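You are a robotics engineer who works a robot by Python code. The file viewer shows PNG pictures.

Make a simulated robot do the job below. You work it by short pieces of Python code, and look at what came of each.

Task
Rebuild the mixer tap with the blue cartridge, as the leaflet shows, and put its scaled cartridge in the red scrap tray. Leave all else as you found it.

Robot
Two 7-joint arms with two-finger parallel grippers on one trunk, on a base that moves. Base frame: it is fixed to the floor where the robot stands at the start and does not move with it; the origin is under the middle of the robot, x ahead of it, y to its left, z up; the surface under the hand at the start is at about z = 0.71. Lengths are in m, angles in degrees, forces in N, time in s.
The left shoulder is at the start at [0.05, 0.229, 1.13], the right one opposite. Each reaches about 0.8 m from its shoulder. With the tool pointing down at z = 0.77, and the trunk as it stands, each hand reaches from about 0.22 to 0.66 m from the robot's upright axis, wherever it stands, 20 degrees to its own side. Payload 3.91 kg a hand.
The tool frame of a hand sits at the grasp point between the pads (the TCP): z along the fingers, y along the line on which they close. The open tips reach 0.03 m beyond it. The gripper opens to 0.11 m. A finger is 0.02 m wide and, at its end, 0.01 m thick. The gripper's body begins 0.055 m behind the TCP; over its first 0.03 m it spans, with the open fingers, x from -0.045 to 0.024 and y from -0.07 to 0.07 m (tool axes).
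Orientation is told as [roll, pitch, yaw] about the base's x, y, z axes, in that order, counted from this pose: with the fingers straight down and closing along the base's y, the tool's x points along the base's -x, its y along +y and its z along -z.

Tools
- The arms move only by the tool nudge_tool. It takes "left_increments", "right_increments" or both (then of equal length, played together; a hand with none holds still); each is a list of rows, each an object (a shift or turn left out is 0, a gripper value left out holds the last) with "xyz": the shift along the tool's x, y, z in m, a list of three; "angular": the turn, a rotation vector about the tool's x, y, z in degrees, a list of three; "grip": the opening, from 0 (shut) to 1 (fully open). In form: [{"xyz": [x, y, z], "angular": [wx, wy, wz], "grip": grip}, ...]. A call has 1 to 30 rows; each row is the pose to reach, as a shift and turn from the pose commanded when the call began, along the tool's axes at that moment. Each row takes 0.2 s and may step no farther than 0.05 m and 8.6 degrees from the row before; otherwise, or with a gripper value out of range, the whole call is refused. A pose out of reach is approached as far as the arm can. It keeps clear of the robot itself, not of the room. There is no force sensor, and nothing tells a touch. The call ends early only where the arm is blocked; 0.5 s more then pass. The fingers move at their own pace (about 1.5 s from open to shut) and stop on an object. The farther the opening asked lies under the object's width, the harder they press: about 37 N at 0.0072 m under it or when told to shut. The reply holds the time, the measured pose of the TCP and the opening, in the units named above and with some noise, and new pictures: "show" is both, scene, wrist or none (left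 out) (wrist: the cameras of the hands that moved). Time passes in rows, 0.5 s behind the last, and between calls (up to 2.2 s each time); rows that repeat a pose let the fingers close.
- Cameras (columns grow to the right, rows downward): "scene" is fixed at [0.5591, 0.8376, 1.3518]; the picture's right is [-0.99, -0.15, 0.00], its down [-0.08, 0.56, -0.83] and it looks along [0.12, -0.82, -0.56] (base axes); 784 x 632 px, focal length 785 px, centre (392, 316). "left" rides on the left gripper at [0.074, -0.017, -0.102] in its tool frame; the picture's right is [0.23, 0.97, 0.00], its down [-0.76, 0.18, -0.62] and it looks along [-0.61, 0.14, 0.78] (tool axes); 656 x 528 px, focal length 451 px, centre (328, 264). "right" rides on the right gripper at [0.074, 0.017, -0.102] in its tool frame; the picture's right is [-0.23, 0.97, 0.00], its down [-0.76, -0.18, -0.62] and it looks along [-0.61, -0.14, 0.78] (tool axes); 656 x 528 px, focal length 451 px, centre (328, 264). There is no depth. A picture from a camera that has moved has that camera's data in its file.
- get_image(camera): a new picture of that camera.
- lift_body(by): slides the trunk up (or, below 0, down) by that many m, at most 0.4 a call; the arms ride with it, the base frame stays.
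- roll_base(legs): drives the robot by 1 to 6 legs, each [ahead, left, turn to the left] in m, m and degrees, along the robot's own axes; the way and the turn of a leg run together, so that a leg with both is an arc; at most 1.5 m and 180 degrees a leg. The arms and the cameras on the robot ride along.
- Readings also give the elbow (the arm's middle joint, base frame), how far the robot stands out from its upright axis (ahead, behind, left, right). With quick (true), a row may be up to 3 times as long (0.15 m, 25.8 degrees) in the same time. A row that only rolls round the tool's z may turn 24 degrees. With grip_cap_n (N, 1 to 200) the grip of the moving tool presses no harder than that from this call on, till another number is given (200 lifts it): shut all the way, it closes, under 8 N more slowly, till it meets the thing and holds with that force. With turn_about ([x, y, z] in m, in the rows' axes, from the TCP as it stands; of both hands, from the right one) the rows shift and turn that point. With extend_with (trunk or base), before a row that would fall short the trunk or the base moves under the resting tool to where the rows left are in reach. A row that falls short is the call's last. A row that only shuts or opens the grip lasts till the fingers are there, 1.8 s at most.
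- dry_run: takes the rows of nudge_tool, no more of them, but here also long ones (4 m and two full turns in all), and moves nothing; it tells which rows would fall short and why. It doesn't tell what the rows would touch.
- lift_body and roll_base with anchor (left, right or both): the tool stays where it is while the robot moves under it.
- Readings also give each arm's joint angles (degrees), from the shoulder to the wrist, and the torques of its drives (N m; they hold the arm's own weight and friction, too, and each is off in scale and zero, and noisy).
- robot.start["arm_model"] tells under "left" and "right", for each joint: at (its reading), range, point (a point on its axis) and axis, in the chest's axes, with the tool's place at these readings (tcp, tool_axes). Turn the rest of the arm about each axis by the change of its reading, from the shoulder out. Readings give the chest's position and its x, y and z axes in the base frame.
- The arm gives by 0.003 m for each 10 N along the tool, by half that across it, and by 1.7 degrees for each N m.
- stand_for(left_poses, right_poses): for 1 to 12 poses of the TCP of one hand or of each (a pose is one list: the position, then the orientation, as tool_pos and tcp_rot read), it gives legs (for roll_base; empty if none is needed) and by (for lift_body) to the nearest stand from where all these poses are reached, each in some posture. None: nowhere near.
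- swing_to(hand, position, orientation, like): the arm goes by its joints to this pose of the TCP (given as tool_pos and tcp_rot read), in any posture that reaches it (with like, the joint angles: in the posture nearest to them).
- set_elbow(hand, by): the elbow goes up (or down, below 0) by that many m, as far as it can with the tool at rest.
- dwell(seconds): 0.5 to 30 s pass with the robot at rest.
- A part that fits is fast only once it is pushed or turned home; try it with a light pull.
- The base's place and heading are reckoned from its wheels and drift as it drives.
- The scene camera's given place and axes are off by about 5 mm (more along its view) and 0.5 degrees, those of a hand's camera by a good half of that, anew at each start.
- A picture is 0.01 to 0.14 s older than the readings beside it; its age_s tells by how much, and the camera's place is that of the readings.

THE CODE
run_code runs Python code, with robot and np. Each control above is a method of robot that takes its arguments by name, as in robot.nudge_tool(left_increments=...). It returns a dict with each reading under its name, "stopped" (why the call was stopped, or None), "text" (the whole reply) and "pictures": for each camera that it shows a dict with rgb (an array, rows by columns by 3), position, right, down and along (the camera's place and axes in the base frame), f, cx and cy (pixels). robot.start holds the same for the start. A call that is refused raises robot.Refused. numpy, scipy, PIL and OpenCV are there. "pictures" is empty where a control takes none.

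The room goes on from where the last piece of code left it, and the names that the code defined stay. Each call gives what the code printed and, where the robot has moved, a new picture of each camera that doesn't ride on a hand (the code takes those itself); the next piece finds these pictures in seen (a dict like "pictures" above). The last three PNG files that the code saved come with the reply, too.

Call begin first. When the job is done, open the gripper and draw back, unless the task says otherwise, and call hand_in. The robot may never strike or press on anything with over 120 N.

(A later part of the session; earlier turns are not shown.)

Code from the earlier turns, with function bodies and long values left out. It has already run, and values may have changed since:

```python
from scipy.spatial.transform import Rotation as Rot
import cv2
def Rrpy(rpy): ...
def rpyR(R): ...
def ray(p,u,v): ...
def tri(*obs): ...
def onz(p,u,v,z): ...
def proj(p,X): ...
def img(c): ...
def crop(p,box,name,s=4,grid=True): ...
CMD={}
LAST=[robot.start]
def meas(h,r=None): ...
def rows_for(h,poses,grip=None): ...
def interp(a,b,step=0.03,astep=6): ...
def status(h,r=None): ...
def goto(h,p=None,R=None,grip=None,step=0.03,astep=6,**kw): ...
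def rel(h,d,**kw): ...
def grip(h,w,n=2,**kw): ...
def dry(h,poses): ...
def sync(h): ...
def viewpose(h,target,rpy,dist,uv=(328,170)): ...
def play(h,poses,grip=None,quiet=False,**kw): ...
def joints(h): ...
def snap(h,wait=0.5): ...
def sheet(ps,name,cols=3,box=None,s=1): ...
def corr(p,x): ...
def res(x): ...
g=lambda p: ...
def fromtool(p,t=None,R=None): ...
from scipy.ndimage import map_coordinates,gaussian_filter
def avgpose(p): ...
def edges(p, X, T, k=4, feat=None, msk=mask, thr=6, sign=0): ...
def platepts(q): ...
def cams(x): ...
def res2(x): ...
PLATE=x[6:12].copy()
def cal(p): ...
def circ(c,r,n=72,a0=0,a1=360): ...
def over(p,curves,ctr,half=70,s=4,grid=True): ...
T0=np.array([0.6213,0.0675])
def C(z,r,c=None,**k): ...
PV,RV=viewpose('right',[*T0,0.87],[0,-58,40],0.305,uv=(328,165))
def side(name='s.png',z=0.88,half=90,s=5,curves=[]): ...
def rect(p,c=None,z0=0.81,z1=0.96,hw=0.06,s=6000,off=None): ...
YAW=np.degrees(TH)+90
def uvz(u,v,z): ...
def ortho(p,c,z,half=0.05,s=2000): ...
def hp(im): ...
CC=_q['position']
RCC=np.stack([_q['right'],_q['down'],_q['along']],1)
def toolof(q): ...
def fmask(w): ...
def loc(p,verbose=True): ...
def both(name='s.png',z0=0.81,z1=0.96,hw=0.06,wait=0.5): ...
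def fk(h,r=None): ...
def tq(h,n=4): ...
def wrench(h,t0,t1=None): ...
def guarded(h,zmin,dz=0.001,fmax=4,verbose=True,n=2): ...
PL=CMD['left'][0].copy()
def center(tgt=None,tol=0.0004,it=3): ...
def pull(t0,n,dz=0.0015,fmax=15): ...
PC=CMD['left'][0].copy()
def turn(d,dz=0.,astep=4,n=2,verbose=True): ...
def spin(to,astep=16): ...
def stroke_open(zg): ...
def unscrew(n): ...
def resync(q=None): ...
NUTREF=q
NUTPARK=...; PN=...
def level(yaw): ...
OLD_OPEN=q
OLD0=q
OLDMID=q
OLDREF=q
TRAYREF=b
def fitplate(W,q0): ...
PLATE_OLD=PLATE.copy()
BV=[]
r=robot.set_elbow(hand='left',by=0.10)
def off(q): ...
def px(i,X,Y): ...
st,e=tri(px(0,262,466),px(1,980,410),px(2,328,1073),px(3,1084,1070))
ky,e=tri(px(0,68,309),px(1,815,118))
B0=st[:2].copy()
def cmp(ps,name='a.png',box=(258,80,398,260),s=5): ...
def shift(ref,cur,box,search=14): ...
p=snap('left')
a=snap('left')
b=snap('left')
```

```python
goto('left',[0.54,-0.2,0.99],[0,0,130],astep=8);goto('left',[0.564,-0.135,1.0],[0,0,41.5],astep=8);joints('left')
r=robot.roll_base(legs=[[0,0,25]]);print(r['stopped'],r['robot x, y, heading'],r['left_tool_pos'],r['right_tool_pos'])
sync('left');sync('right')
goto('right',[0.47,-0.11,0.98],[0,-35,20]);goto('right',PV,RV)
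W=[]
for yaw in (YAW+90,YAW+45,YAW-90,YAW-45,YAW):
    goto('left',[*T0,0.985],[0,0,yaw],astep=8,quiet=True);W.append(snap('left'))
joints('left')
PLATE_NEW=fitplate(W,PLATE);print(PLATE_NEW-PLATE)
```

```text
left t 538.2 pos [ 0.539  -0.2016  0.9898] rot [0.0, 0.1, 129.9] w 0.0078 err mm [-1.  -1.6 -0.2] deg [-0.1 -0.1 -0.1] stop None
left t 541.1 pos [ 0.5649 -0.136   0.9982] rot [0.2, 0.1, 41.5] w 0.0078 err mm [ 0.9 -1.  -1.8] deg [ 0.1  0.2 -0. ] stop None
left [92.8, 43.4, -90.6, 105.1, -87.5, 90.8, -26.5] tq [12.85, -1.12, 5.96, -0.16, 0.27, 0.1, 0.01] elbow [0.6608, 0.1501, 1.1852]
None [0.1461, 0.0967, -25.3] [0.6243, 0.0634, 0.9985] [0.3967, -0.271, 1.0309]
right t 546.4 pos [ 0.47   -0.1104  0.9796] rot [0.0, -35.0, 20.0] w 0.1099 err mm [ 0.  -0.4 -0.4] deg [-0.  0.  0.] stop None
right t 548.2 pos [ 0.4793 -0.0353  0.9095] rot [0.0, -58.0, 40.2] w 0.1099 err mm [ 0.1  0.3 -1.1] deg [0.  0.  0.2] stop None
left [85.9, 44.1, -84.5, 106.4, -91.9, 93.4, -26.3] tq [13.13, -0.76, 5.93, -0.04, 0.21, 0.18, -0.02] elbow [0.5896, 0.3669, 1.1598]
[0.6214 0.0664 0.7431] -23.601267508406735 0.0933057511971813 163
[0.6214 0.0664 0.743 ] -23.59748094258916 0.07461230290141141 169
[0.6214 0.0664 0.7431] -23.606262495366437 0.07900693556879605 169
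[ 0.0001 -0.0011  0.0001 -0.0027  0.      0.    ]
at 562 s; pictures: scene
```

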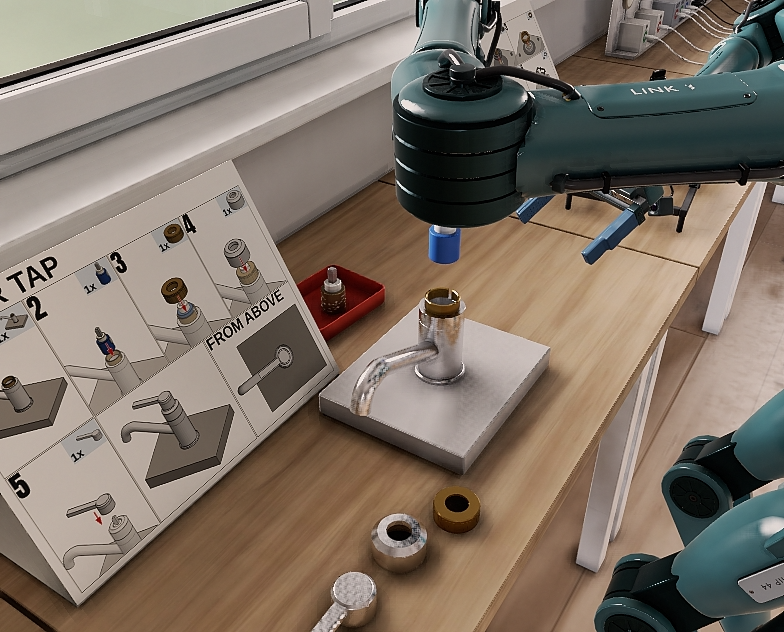

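```python
dth=PLATE_NEW[3]-PLATE[3];Dz=Rot.from_euler('z',dth).as_matrix();c_old=np.r_[PLATE[:2],0];c_new=np.r_[PLATE_NEW[:2],0]
PL,PC,PN=[Dz@(p_-c_old)+c_new for p_ in (PL,PC,PN)]
PLATE=PLATE_NEW.copy();PLATE[2]=PLATE_OLD[2];T0=PLATE[:2].copy();TH=PLATE[3];EU=np.array([np.cos(TH),np.sin(TH),0]);EV=np.array([-np.sin(TH),np.cos(TH),0]);YAW=np.degrees(TH)+90
level(YAW)
goto('left',[*T0,0.955],step=0.01);goto('left',[*T0,0.9375],step=0.005);center(tol=0.0003,it=4)
q=both(z0=0.81,z1=0.96);cmp([OLDMID,q],box=(248,40,408,200),s=5)
```

```text
left t 563.7 pos [0.622  0.0664 0.955 ] rot [0.2, -0.1, 66.8] w 0.0078 err mm [0.6 0.  0. ] deg [0.2 0.1 0.4] stop None
left t 564.9 pos [0.6207 0.0665 0.9377] rot [0.2, -0.1, 66.8] w 0.0078 err mm [-0.7  0.1  0.2] deg [0.2 0.1 0.4] stop None
loc [0.6215 0.0665 0.9372] [ 0.16 -0.04 66.84] rel tap uv mm [0.05 0.2 ] n 29 res 0.07 corr [-0.5 -0.5  0.3] [ 0.05 -0.06 -0.01]
loc [0.6215 0.0664 0.9373] [ 0.15 -0.05 66.8 ] rel tap uv mm [0.08 0.12] n 29 res 0.08 corr [-0.5 -0.5  0.2] [ 0.04 -0.05 -0.03]
at 566 s; pictures: scene, s.png, a.png
```

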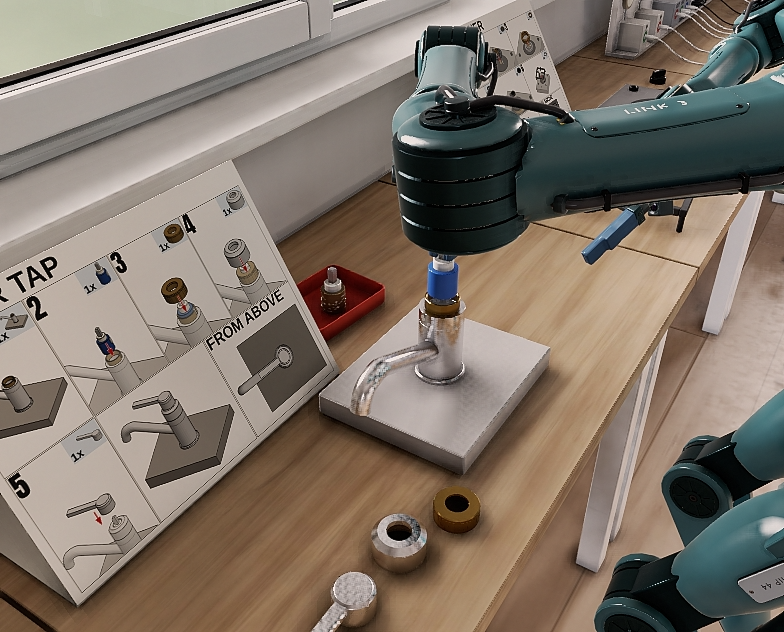

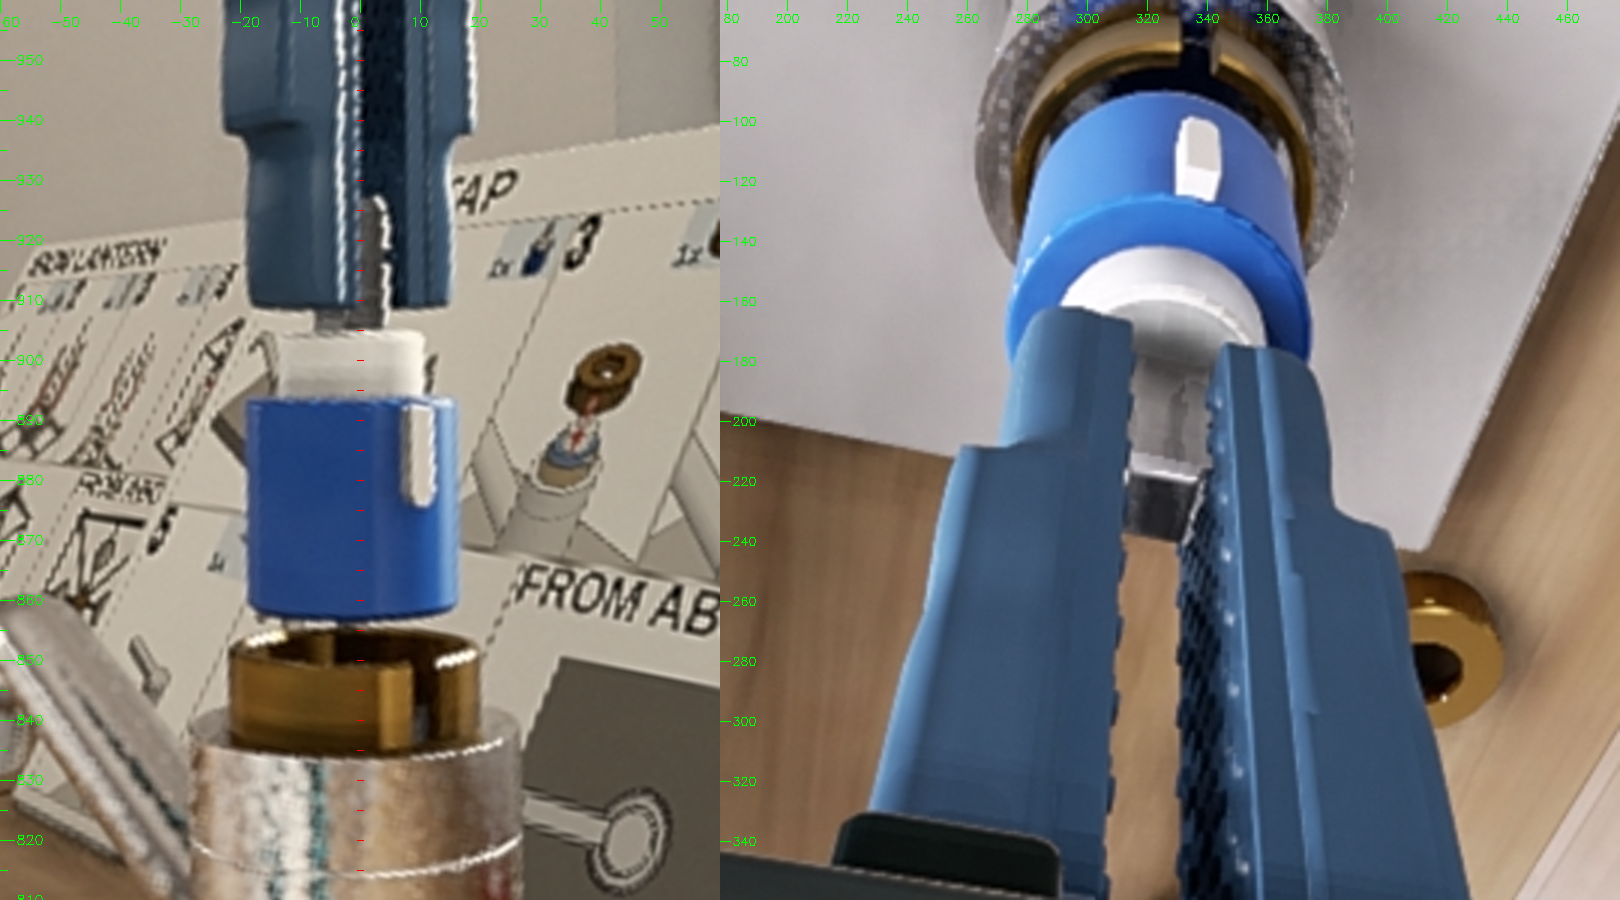

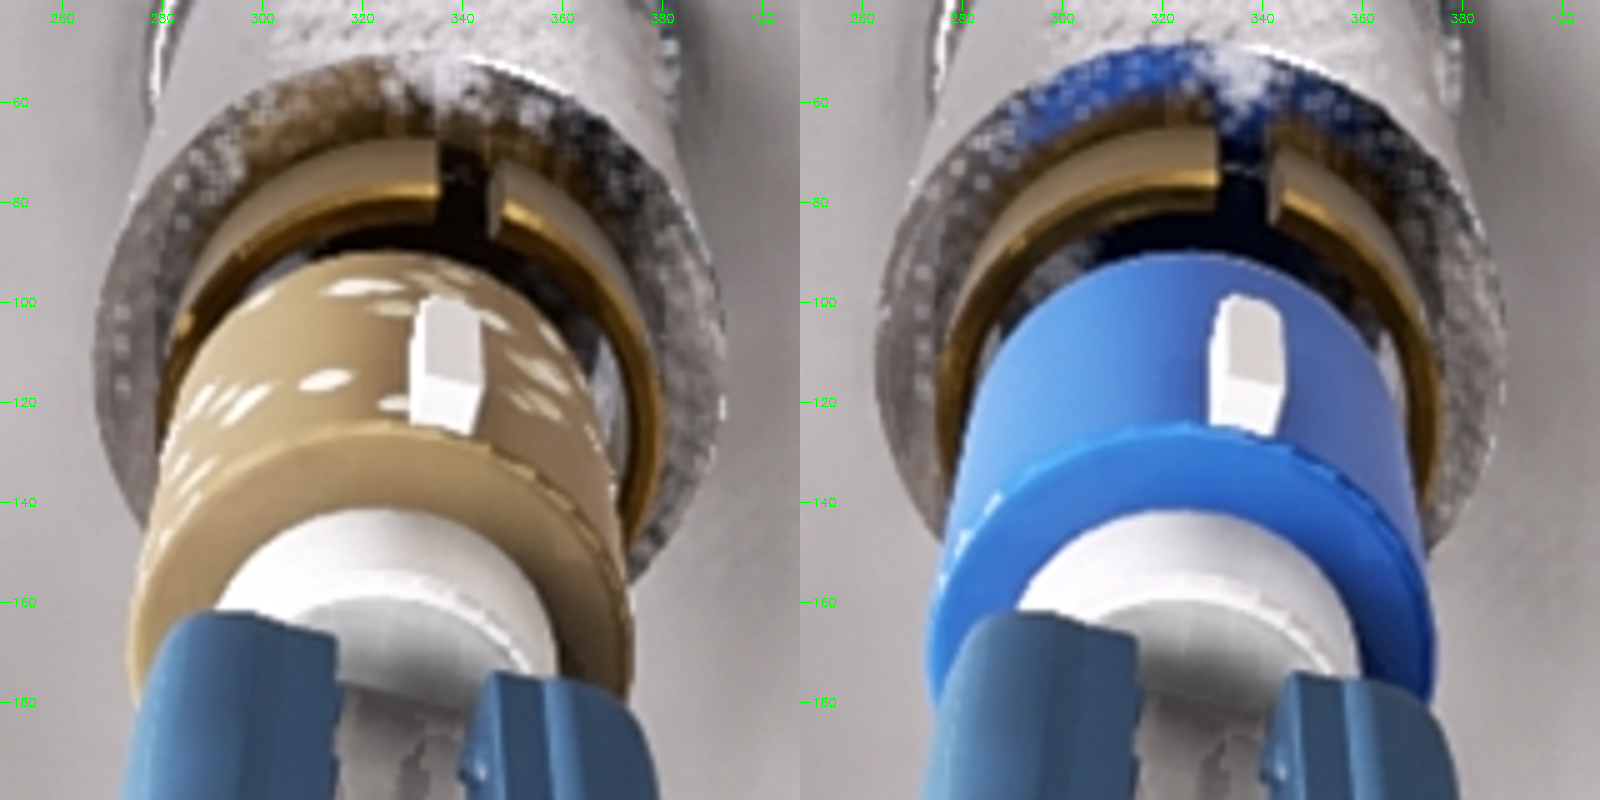

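```python
SOFF=np.array([0.0033,0.001])
hit=guarded('left',0.9165,dz=0.0015,fmax=4,n=1);print(hit)
q=both(z0=0.81,z1=0.96)
```

```text
cmd z 0.9360 meas [0.6209 0.0662 0.9359] F [ 0.3 -1.4  0.3] [ 0.27  0.08 -0.01]
cmd z 0.9345 meas [0.6213 0.0662 0.9333] F [-0.3 -0.7  0.1] [ 0.12 -0.07  0.03]
cmd z 0.9330 meas [0.6234 0.0671 0.933 ] F [-0.  -1.3 -0. ] [0.26 0.01 0.01]
cmd z 0.9315 meas [0.6212 0.0679 0.9309] F [ 0.1 -0.7  0. ] [ 0.12  0.01 -0.01]
cmd z 0.9300 meas [0.6218 0.0665 0.9313] F [0.1 1.1 0. ] [-0.2   0.03  0.04]
cmd z 0.9285 meas [0.6223 0.0666 0.9298] F [-0.1 -1.6 -0.2] [ 0.29 -0.06  0.01]
cmd z 0.9270 meas [0.6224 0.0657 0.9264] F [-0.  -0.6  0.2] [ 0.11 -0.01 -0.  ]
cmd z 0.9255 meas [0.6213 0.0662 0.9253] F [-1.2 -1.   0.3] [ 0.12 -0.05  0.03]
cmd z 0.9240 meas [0.6218 0.0675 0.9231] F [-0.7 -0.2 -0.2] [ 0.   -0.1   0.01]
cmd z 0.9225 meas [0.6216 0.0667 0.9212] F [-0.4 -0.1  0.4] [ 0.03 -0.09  0.01]
cmd z 0.9210 meas [0.6208 0.0663 0.9197] F [-0.6 -0.1  0.1] [ 0.06 -0.1   0.01]
cmd z 0.9195 meas [0.6209 0.0663 0.9195] F [ 0.  -0.4  0.3] [0.1  0.   0.02]
cmd z 0.9180 meas [0.622  0.0657 0.918 ] F [-0.6  0.2  0. ] [-0.05 -0.12 -0.  ]
cmd z 0.9165 meas [0.621  0.0677 0.9168] F [-0.3  0.3  0.2] [-0.19  0.24 -0.  ]
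False
loc [0.621  0.0664 0.9164] [ 0.1  -0.04 66.73] rel tap uv mm [-0.4  -0.14] n 30 res 0.11 corr [-0.1 -0.7  0. ] [ 0.06 -0.   -0.  ]
at 582 s; pictures: scene, s.png
```

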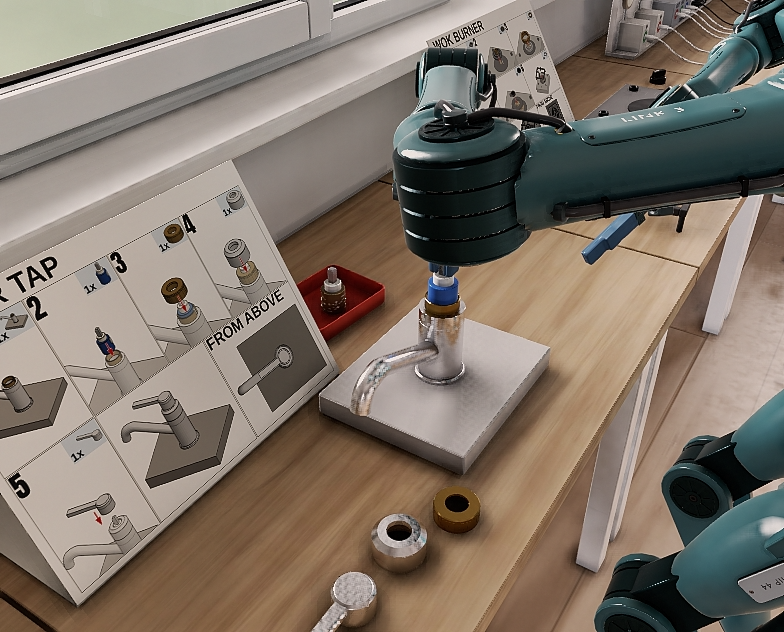

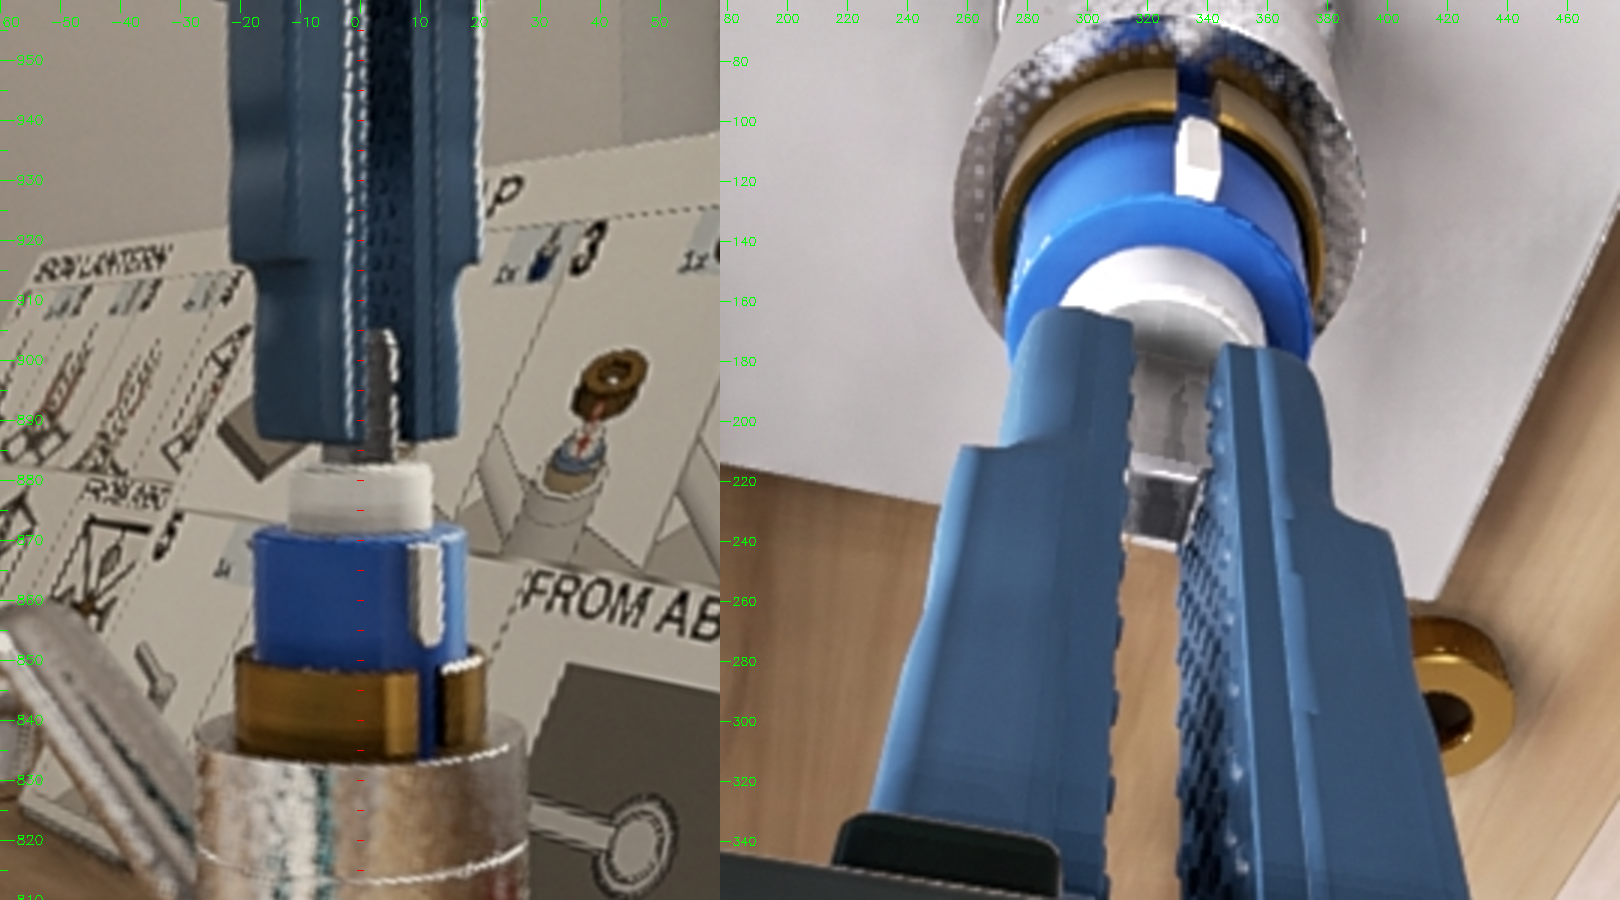

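```python
hit=guarded('left',0.897,dz=0.001,fmax=7,n=1);print(hit)
q=both(z0=0.81,z1=0.96);cmp([OLD0,q],box=(248,60,408,250),s=5)
```

```text
cmd z 0.9155 meas [0.6217 0.0667 0.9148] F [ 0.5 -0.7 -0.1] [ 0.16 -0.02  0.01]
cmd z 0.9145 meas [0.6218 0.066  0.9159] F [-0.5 -0.6  0. ] [ 0.15 -0.24  0.  ]
cmd z 0.9135 meas [0.6219 0.066  0.9123] F [ 0.3 -2.7 -0.2] [ 0.19 -0.02  0.  ]
cmd z 0.9125 meas [0.6212 0.0657 0.9105] F [ 0.   0.2 -0.1] [-0.14 -0.09  0.01]
cmd z 0.9115 meas [0.6212 0.0657 0.9105] F [ 0.5 -0.7 -0.2] [ 0.07 -0.05 -0.01]
cmd z 0.9105 meas [0.6213 0.0664 0.91  ] F [-0.1  0.4  0.1] [-0.06 -0.14 -0.03]
cmd z 0.9095 meas [0.6211 0.0664 0.9092] F [-0.3 -1.5  0.3] [ 0.32 -0.21  0.  ]
cmd z 0.9085 meas [0.6206 0.0656 0.9069] F [-0.2 -0.5 -0.2] [ 0.15 -0.15 -0.01]
cmd z 0.9075 meas [0.622  0.0654 0.9066] F [-0.  -1.2  0.2] [ 0.27 -0.13  0.  ]
cmd z 0.9065 meas [0.6201 0.0663 0.905 ] F [-1.5 -1.5 -0.2] [ 0.15 -0.02 -0.01]
cmd z 0.9055 meas [0.6202 0.0671 0.9047] F [-0.3  1.  -0.3] [-0.23 -0.03 -0.01]
cmd z 0.9045 meas [0.6202 0.0672 0.9047] F [-0.4  0.9  0. ] [-0.15 -0.08  0.  ]
cmd z 0.9035 meas [0.6218 0.0672 0.9021] F [ 0.3 -3.1 -0.2] [ 0.3  -0.01 -0.02]
cmd z 0.9025 meas [0.6218 0.0672 0.9021] F [ 0.1 -2.7  0.4] [ 0.13 -0.06  0.  ]
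cmd z 0.9015 meas [0.6212 0.0657 0.9014] F [-0.5 -2.3 -1.7] [-0.29 -0.28  0.  ]
cmd z 0.9005 meas [0.6212 0.0657 0.9014] F [ 0.5 -3.5 -3. ] [-0.07 -0.15 -0.01]
cmd z 0.8995 meas [0.6212 0.0657 0.9013] F [ 0.7 -4.1 -6.5] [-0.18 -0.13 -0.04]
cmd z 0.8985 meas [0.6212 0.0657 0.9013] F [ 0.8 -4.5 -6.5] [-0.12 -0.16 -0.01]
cmd z 0.8975 meas [0.6212 0.0658 0.9013] F [ 0.2 -1.7 -7.5] [-0.36 -0.25  0.02]
True
loc [0.6215 0.0661 0.9012] [ 0.12 -0.08 66.68] rel tap uv mm [ 0.19 -0.19] n 30 res 0.13 corr [-0.3 -0.6  0.3] [ 0.05  0.   -0.05]
at 602 s; pictures: scene, s.png, a.png
```

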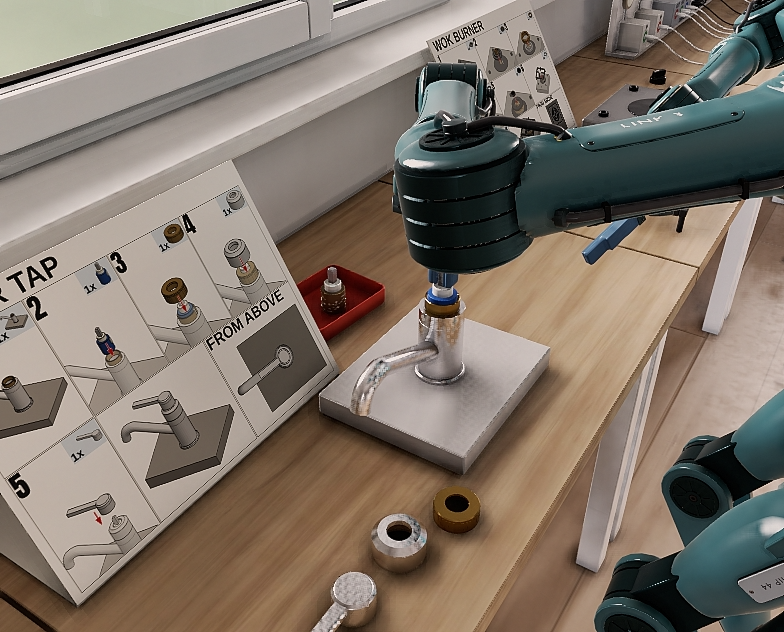

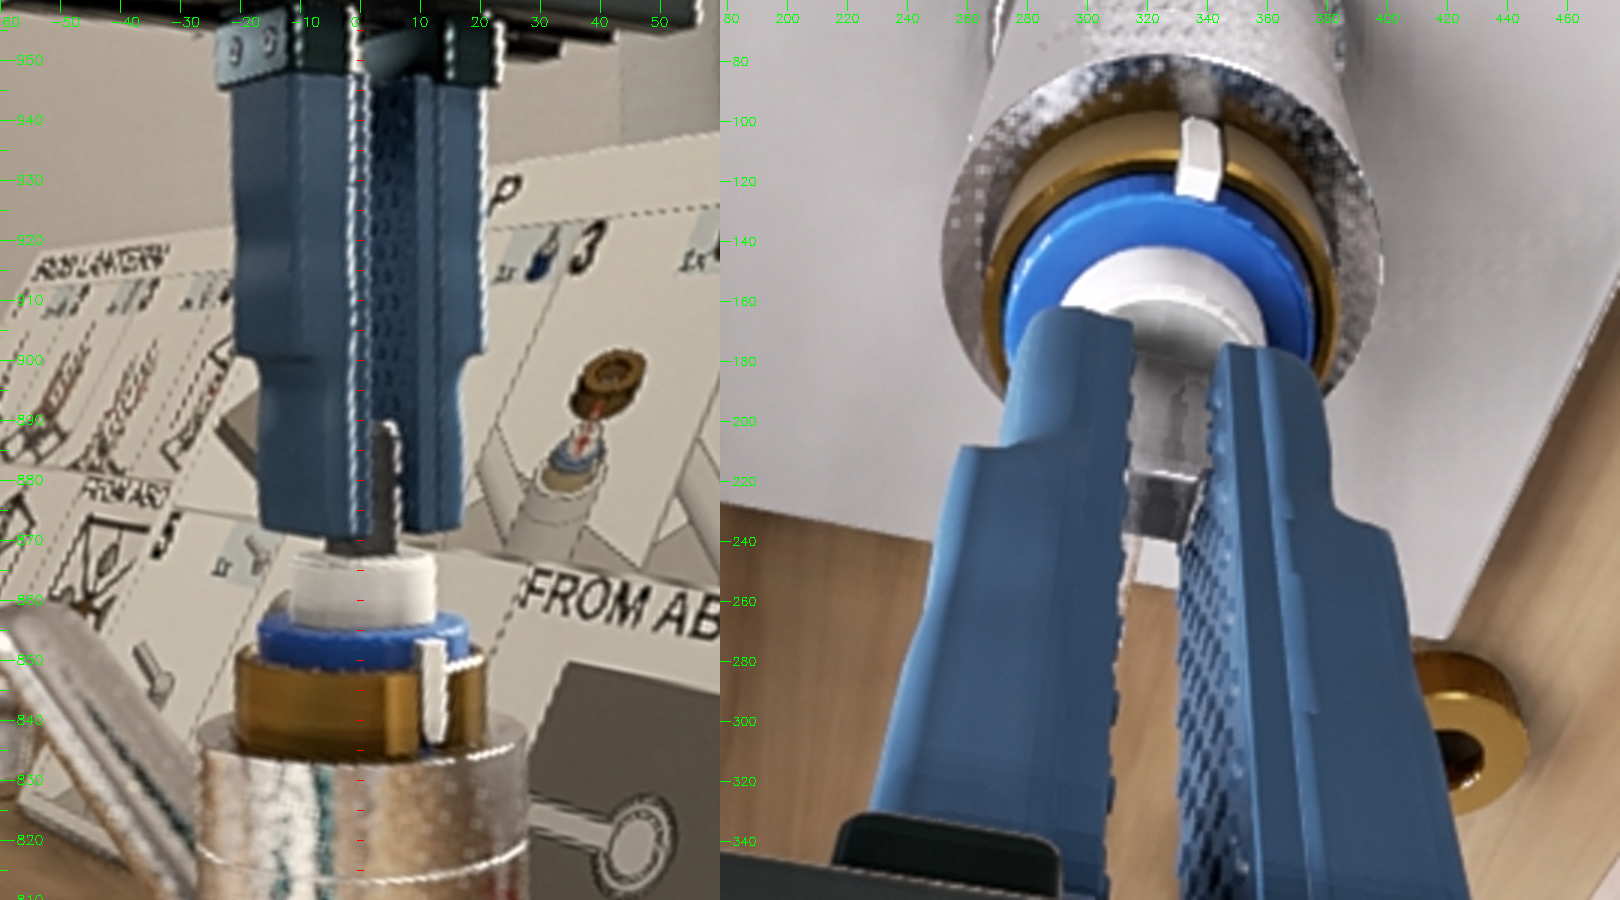

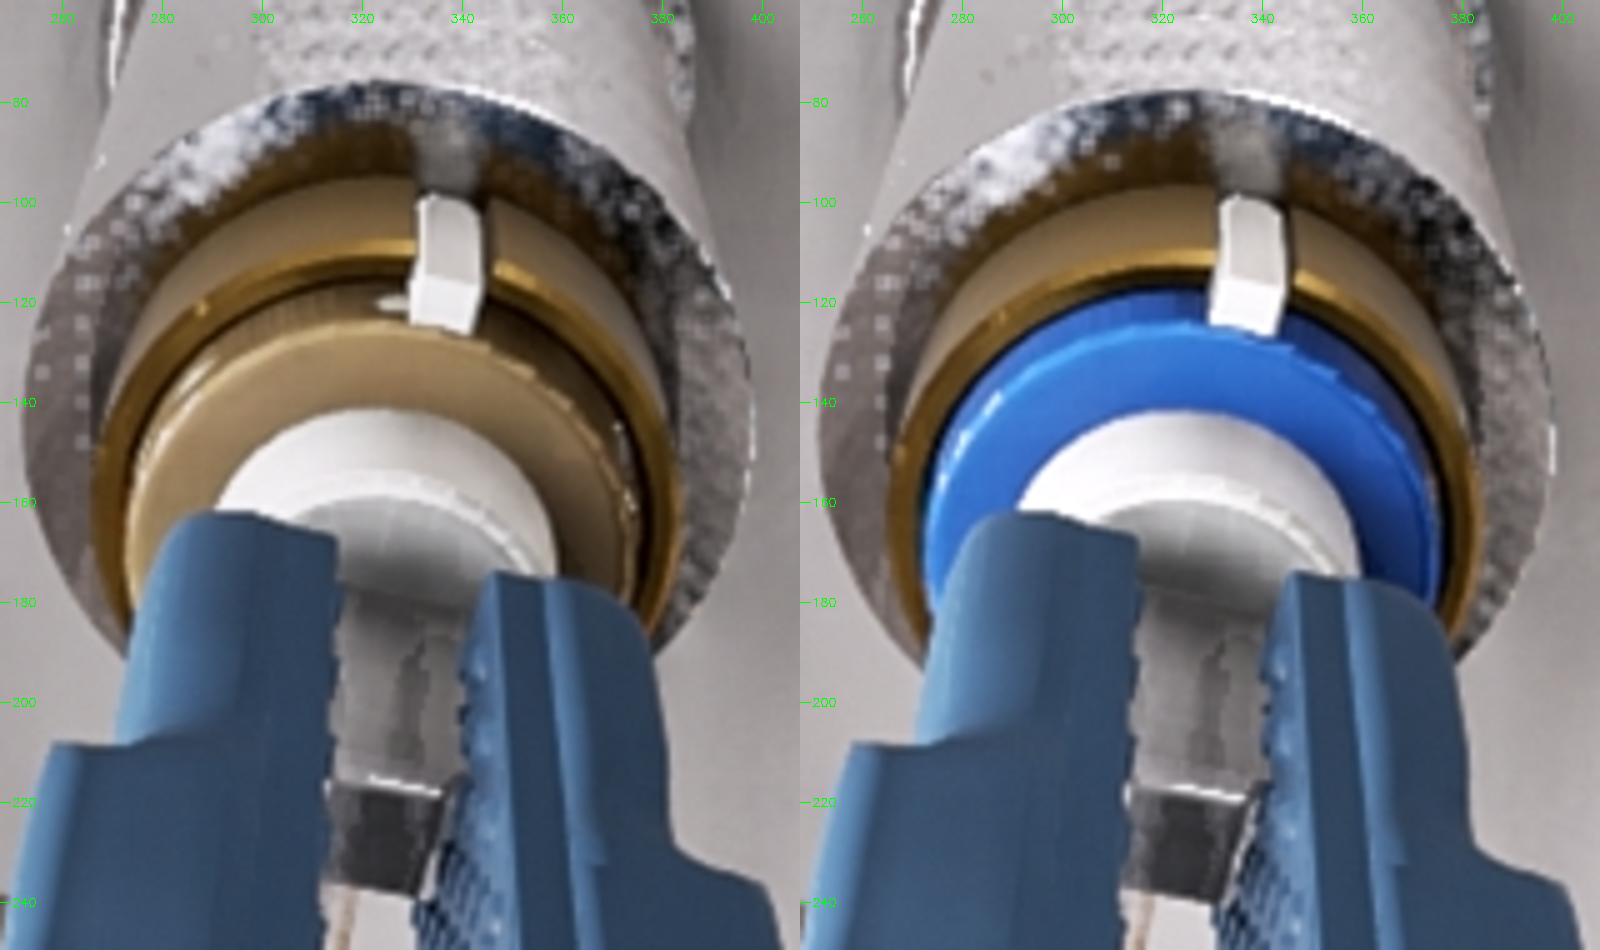

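```python
rel('left',[0,0,0.003],quiet=True)
for w in (0.010,0.016): grip('left',w,n=2,quiet=True)
grip('left',0.04);rel('left',[0,0,0.002],quiet=True);q=both(z0=0.81,z1=0.96);cmp([OLD_OPEN,q],'b.png',box=(248,60,408,250),s=4)
rel('left',[0,0,0.05],step=0.012);resync()
goto('left',[*PN[:2],0.95],grip=0.072/0.11);goto('left',[*PN[:2],0.80]);goto('left',[*PN[:2],0.7435],step=0.012)
p=snap('left');cmp([NUTREF,NUTPARK,p],box=(220,100,430,300),s=3);print(shift(NUTPARK,p,(240,112,410,290)),shift(NUTREF,p,(270,140,380,290)))
```

```text
left t 605.3 pos [0.6213 0.0666 0.9007] rot [0.2, 0.0, 66.6] w 0.0401 err mm [-0.1  0.2  0.2] deg [0.1 0.2 0.2] stop None
loc [0.6213 0.066  0.9022] [ 0.11 -0.01 66.7 ] rel tap uv mm [ 0.07 -0.34] n 28 res 0.13 corr [-0.6 -0.3  0.5] [ 0.   -0.05 -0.05]
left t 607.7 pos [0.6206 0.0663 0.952 ] rot [0.2, 0.0, 66.6] w 0.0401 err mm [-0.8 -0.1 -0.5] deg [0.1 0.2 0.2] stop None
resync mm [-0.2 -0.2 -0.1]
left t 610.2 pos [0.5806 0.2714 0.949 ] rot [-0.1, 0.2, 66.7] w 0.0718 err mm [-1.   1.2 -1. ] deg [-0.2 -0.   0.3] stop None
left t 611.7 pos [0.58   0.2689 0.7979] rot [-0.1, 0.1, 66.6] w 0.0718 err mm [-1.6 -1.3 -2.1] deg [-0.1 -0.1  0.2] stop None
left t 613.2 pos [0.5822 0.2694 0.7436] rot [-0.1, 0.1, 66.6] w 0.0718 err mm [ 0.6 -0.8  0.1] deg [-0.1 -0.1  0.2] stop None
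(array([0.25, 1.5 ]), 0.86) (array([0.5 , 2.75]), 0.55)
at 614 s; pictures: scene, s.png, b.png, a.png
```

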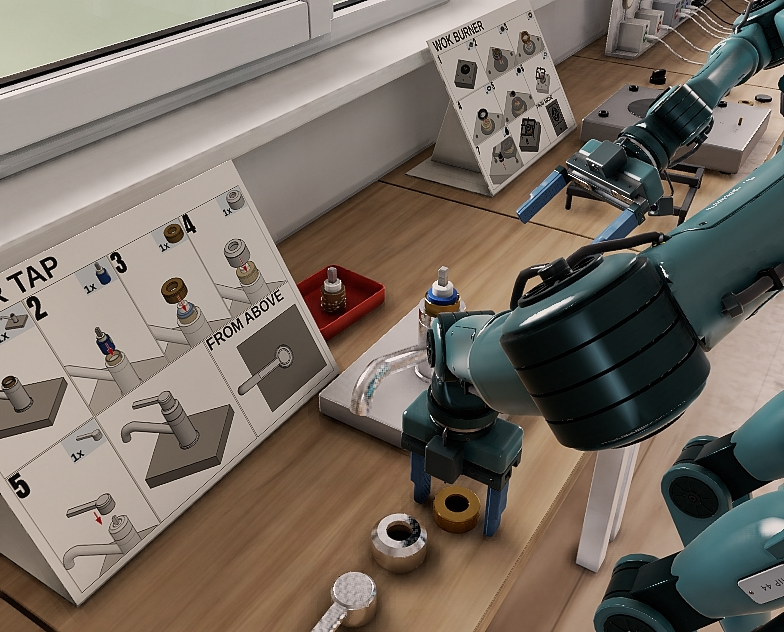

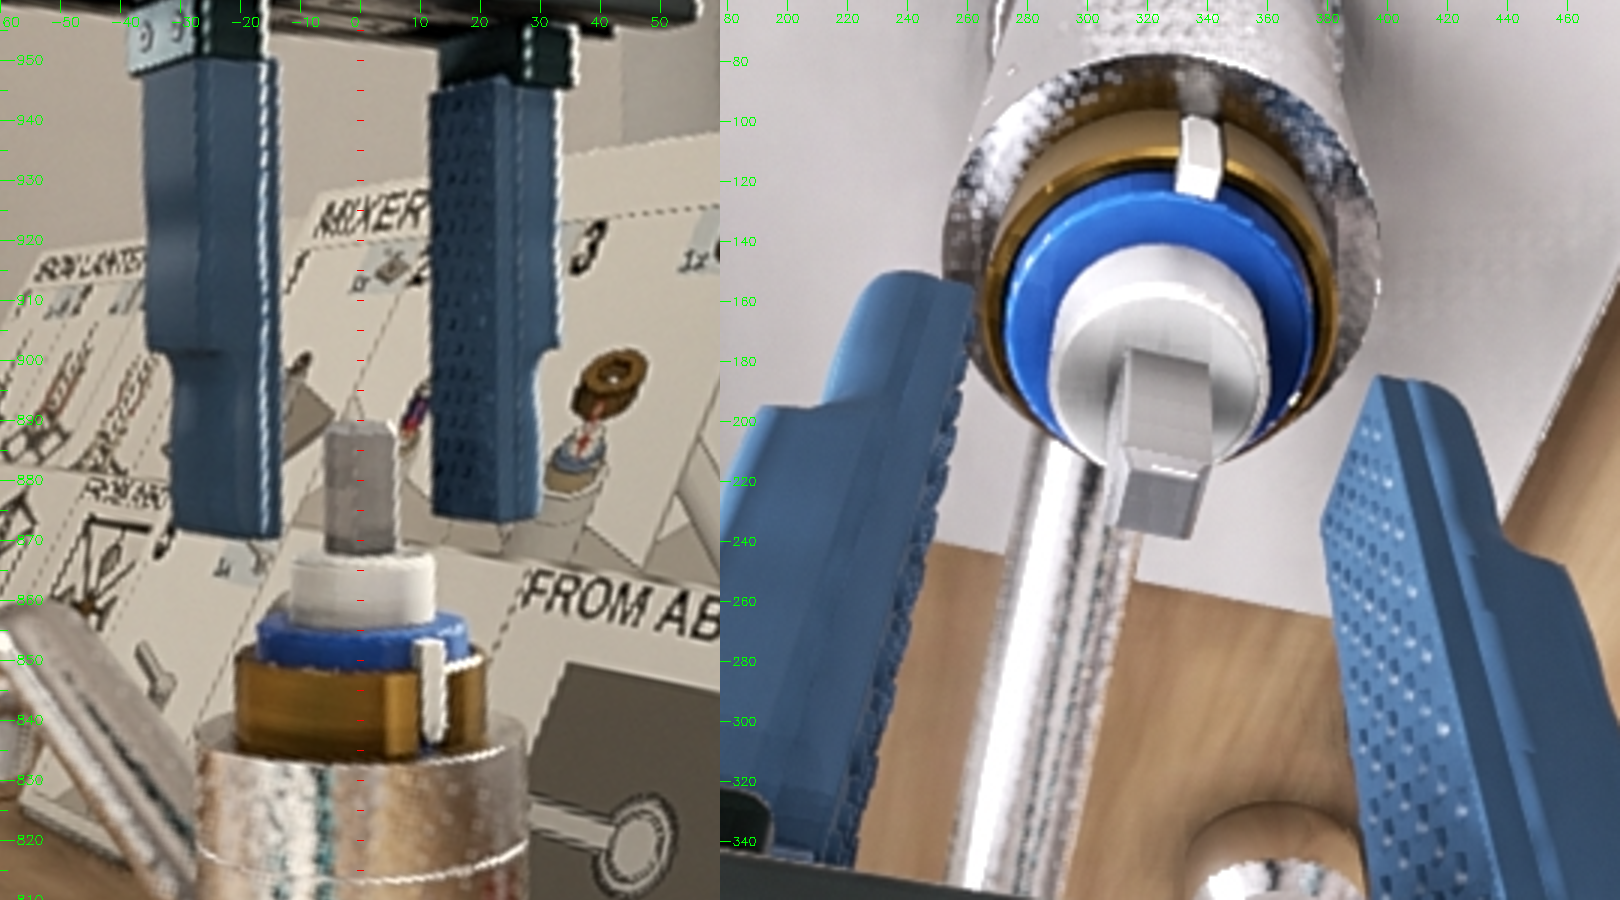

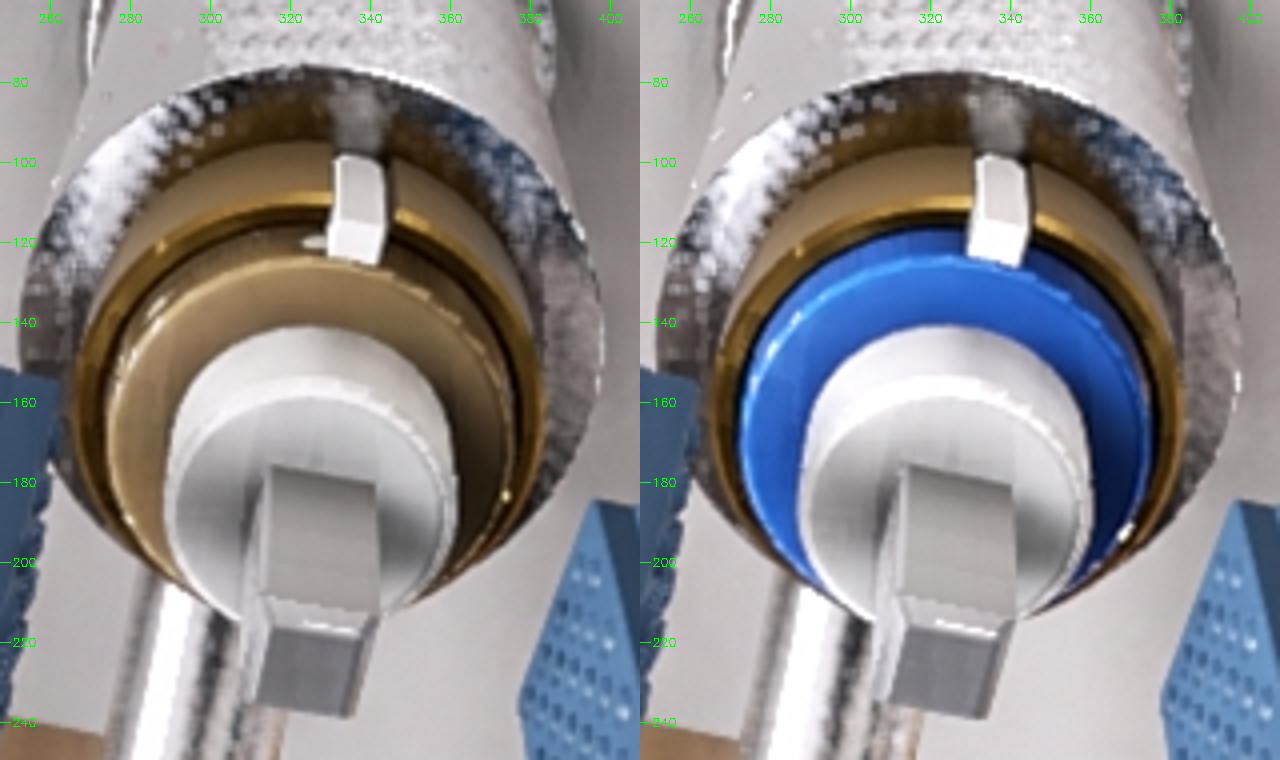

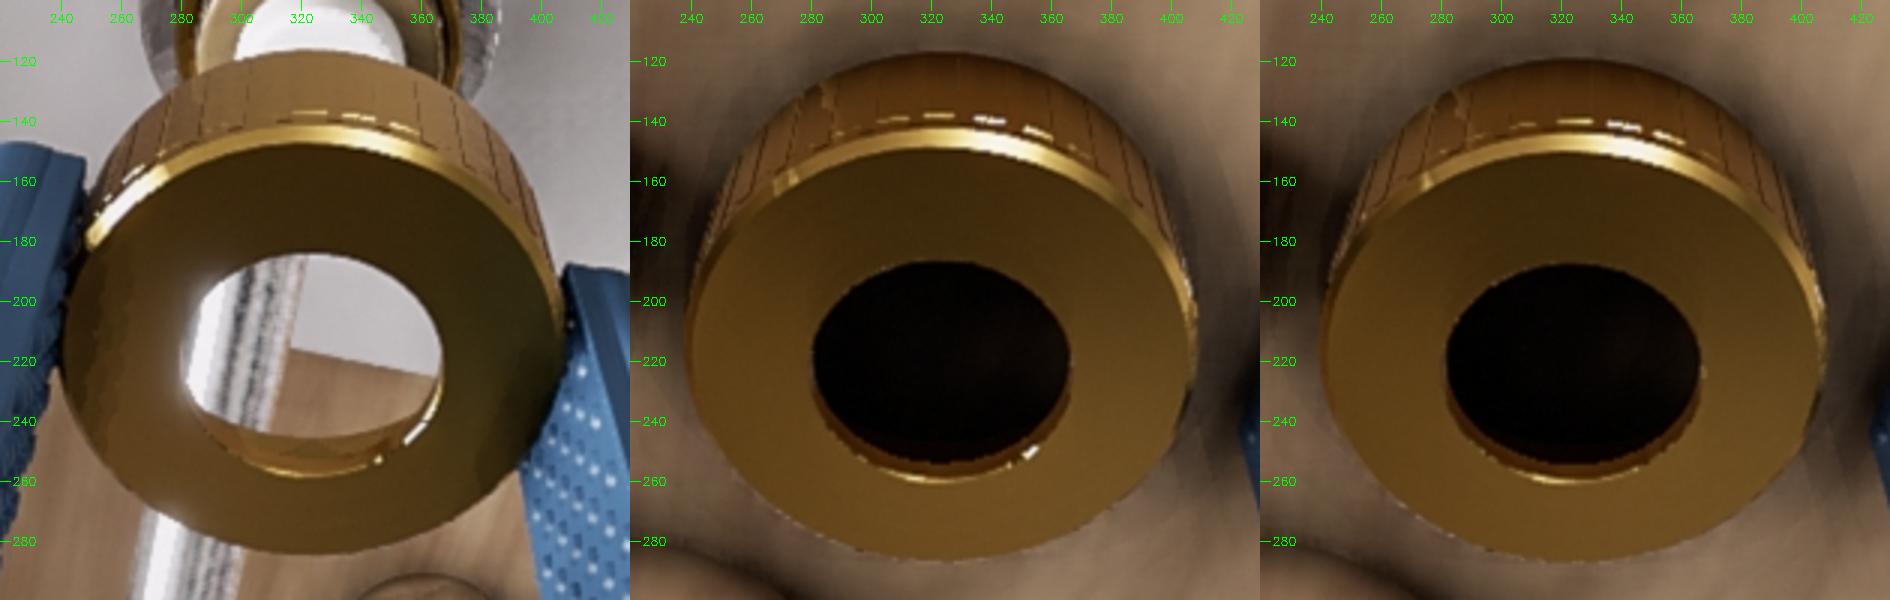

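```python
def toolcam(p):
    q=dict(p);q['position']=CC;q['right'],q['down'],q['along']=RCC.T;q['cx']=327.5;q['cy']=263.5;return q
def servo(ref,box,zt,it=3,tol=0.00025):
    # zt: height of the matched face along the tool's z
    c=toolcam(ref);u,v=(box[0]+box[2])/2,(box[1]+box[3])/2
    for i in range(it):
        p=snap('left');d,m=shift(ref,p,box);e=onz(c,u+d[0],v+d[1],zt)-onz(c,u,v,zt)
        print('px',d,m,'tool mm',np.round(e*1000,2))
        if np.linalg.norm(e)<tol or np.linalg.norm(e)>0.005: break
        rel('left',CMD['left'][1]@e,quiet=True)
    return p
p=servo(NUTREF,(270,140,380,290),0.012)
grip('left',0.054,n=2,quiet=True);grip('left',0.0,n=3)
rel('left',[0,0,0.02],step=0.006);rel('left',[0,0,0.06],step=0.02);b=snap('left')
cmp([NUTREF,p,b],box=(220,100,430,300),s=3);print(shift(NUTREF,b,(270,140,380,290)))
```

```text
px [0.5  2.25] 0.55 tool mm [-0.7   0.31 -0.  ]
px [-0.5 -1. ] 0.54 tool mm [ 0.29 -0.21  0.  ]
px [-0.25 -0.75] 0.54 tool mm [ 0.23 -0.13  0.  ]
left t 618.3 pos [0.5819 0.2694 0.7445] rot [-0.1, 0.1, 66.6] w 0.048 err mm [ 0.2 -0.9  1. ] deg [-0.1 -0.1  0.2] stop None
left t 619.7 pos [0.5818 0.2697 0.7626] rot [-0.1, 0.1, 66.6] w 0.048 err mm [ 0.1 -0.6 -0.9] deg [-0.1 -0.1  0.2] stop None
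left t 620.8 pos [0.5811 0.2693 0.8238] rot [-0.1, 0.1, 66.6] w 0.048 err mm [-0.6 -1.   0.3] deg [-0.1 -0.1  0.2] stop None
(array([-0.75,  2.25]), 0.75)
at 621 s; pictures: scene, a.png
```

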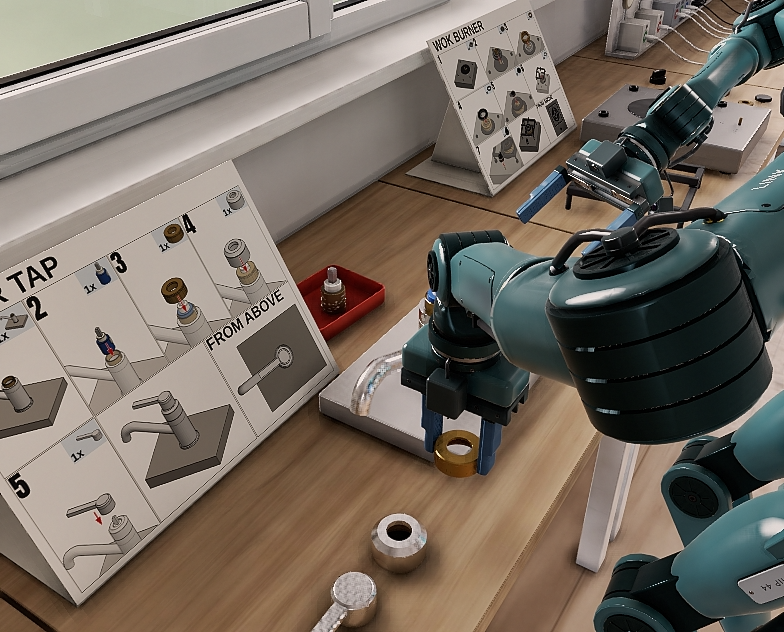

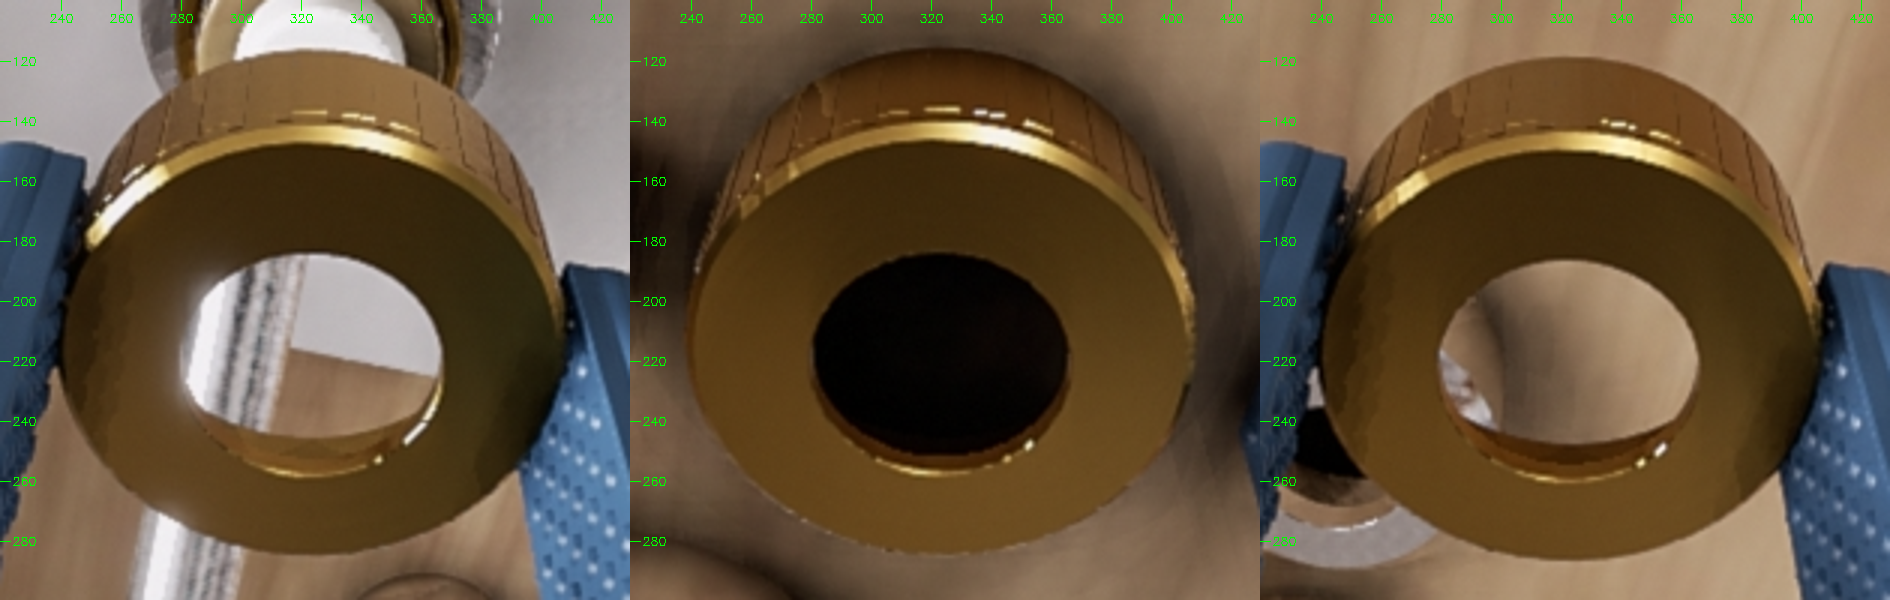

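```python
OFF=np.array([-0.0007,-0.0001,0])
goto('left',[*PN[:2],0.95]);goto('left',[*T0,0.95]);level(YAW);joints('left')
r=robot.set_elbow(hand='left',by=0.04);LAST[0]=r
spin(YAW+180);level(YAW+180);joints('left')
tg=lambda:T0-(CMD['left'][1]@OFF)[:2]
goto('left',[*tg(),0.93],step=0.008);center(tg());resync()
goto('left',[*tg(),0.905],step=0.005);center(tg(),tol=0.0003);q=both('a.png',z0=0.81,z1=0.96)
goto('left',[*CMD['left'][0][:2],0.891],step=0.004);center(tg(),tol=0.0003,it=4);q=both(z0=0.81,z1=0.96)
```

```text
left t 622.7 pos [0.579  0.2694 0.9495] rot [0.0, 0.1, 66.6] w 0.048 err mm [-2.6 -0.8 -0.5] deg [-0.1  0.   0.2] stop None
left t 624.5 pos [0.6221 0.0683 0.9494] rot [0.0, 0.1, 66.6] w 0.048 err mm [ 0.7  1.9 -0.6] deg [-0.1  0.   0.2] stop None
left [82.2, 44.2, -86.3, 106.4, -95.8, 89.8, -26.0] tq [13.4, -0.72, 5.62, 0.54, 0.24, 0.26, 0.04] elbow [0.5868, 0.3663, 1.1425]
left [84.7, 43.7, -90.2, 105.8, -94.8, 87.6, 154.2] tq [12.73, -0.9, 5.89, 0.11, 0.07, 0.17, 0.05] elbow [0.5873, 0.3663, 1.1542]
left t 631.3 pos [0.6213 0.0681 0.9288] rot [0.2, -0.1, -113.4] w 0.048 err mm [-0.5  1.1 -1.2] deg [-0.2 -0.1  0.2] stop None
loc [0.622  0.0673 0.9294] [   0.23   -0.18 -113.37] rel tap uv mm [0.18 1.05] n 28 res 0.04 corr [ 0.4 -0.4  0.1] [0.04 0.05 0.01]
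resync mm [ 0.3  0.4 -0.9]
left t 633.5 pos [0.6209 0.0662 0.9058] rot [0.2, -0.2, -113.4] w 0.048 err mm [-0.9 -0.8  0.8] deg [-0.3 -0.1  0.2] stop None
loc [0.6211 0.0653 0.9056] [   0.27   -0.21 -113.33] rel tap uv mm [ 0.2 -1.1] n 23 res 0.1 corr [0.3 0.  0.1] [-0.01  0.03  0.02]
loc [0.6213 0.0666 0.9065] [   0.21   -0.22 -113.34] rel tap uv mm [-0.2   0.18] n 22 res 0.07 corr [0.5 0.6 0.7] [-0.11  0.06  0.01]
loc [0.6223 0.0684 0.9062] [   0.24   -0.22 -113.29] rel tap uv mm [0.06 2.28] n 21 res 0.1 corr [0.2 0.1 0.3] [-0.02  0.02  0.02]
loc [0.6213 0.0658 0.9056] [   0.23   -0.24 -113.28] rel tap uv mm [ 0.13 -0.56] n 22 res 0.11 corr [0.1 0.4 0.5] [-0.07  0.    0.01]
left t 638.2 pos [0.6208 0.0674 0.8915] rot [0.0, 0.0, -113.5] w 0.048 err mm [-1.5 -0.2  0.5] deg [ 0.  -0.   0.1] stop None
loc [0.6219 0.0661 0.8916] [   0.24   -0.18 -113.39] rel tap uv mm [ 0.53 -0.03] n 23 res 0.05 corr [1.2 0.  0.8] [-0.04  0.12  0.03]
loc [0.622  0.0678 0.8913] [   0.2    -0.16 -113.29] rel tap uv mm [-0.02  1.55] n 21 res 0.08 corr [ 0.2 -0.4  0.2] [0.04 0.01 0.  ]
loc [0.6209 0.066  0.8919] [   0.23   -0.23 -113.37] rel tap uv mm [-0.31 -0.58] n 23 res 0.09 corr [ 0.2  0.5 -0.1] [-0.05  0.02  0.02]
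loc [0.6221 0.068  0.8917] [   0.22   -0.22 -113.31] rel tap uv mm [-0.03  1.82] n 23 res 0.07 corr [ 0.5  0.  -0.2] [0.01 0.04 0.04]
loc [0.6223 0.067  0.8913] [   0.2    -0.2  -113.38] rel tap uv mm [0.6 0.9] n 23 res 0.13 corr [ 0.  -0.2 -0.2] [ 0.02 -0.01  0.02]
at 643 s; pictures: scene, a.png, s.png
```

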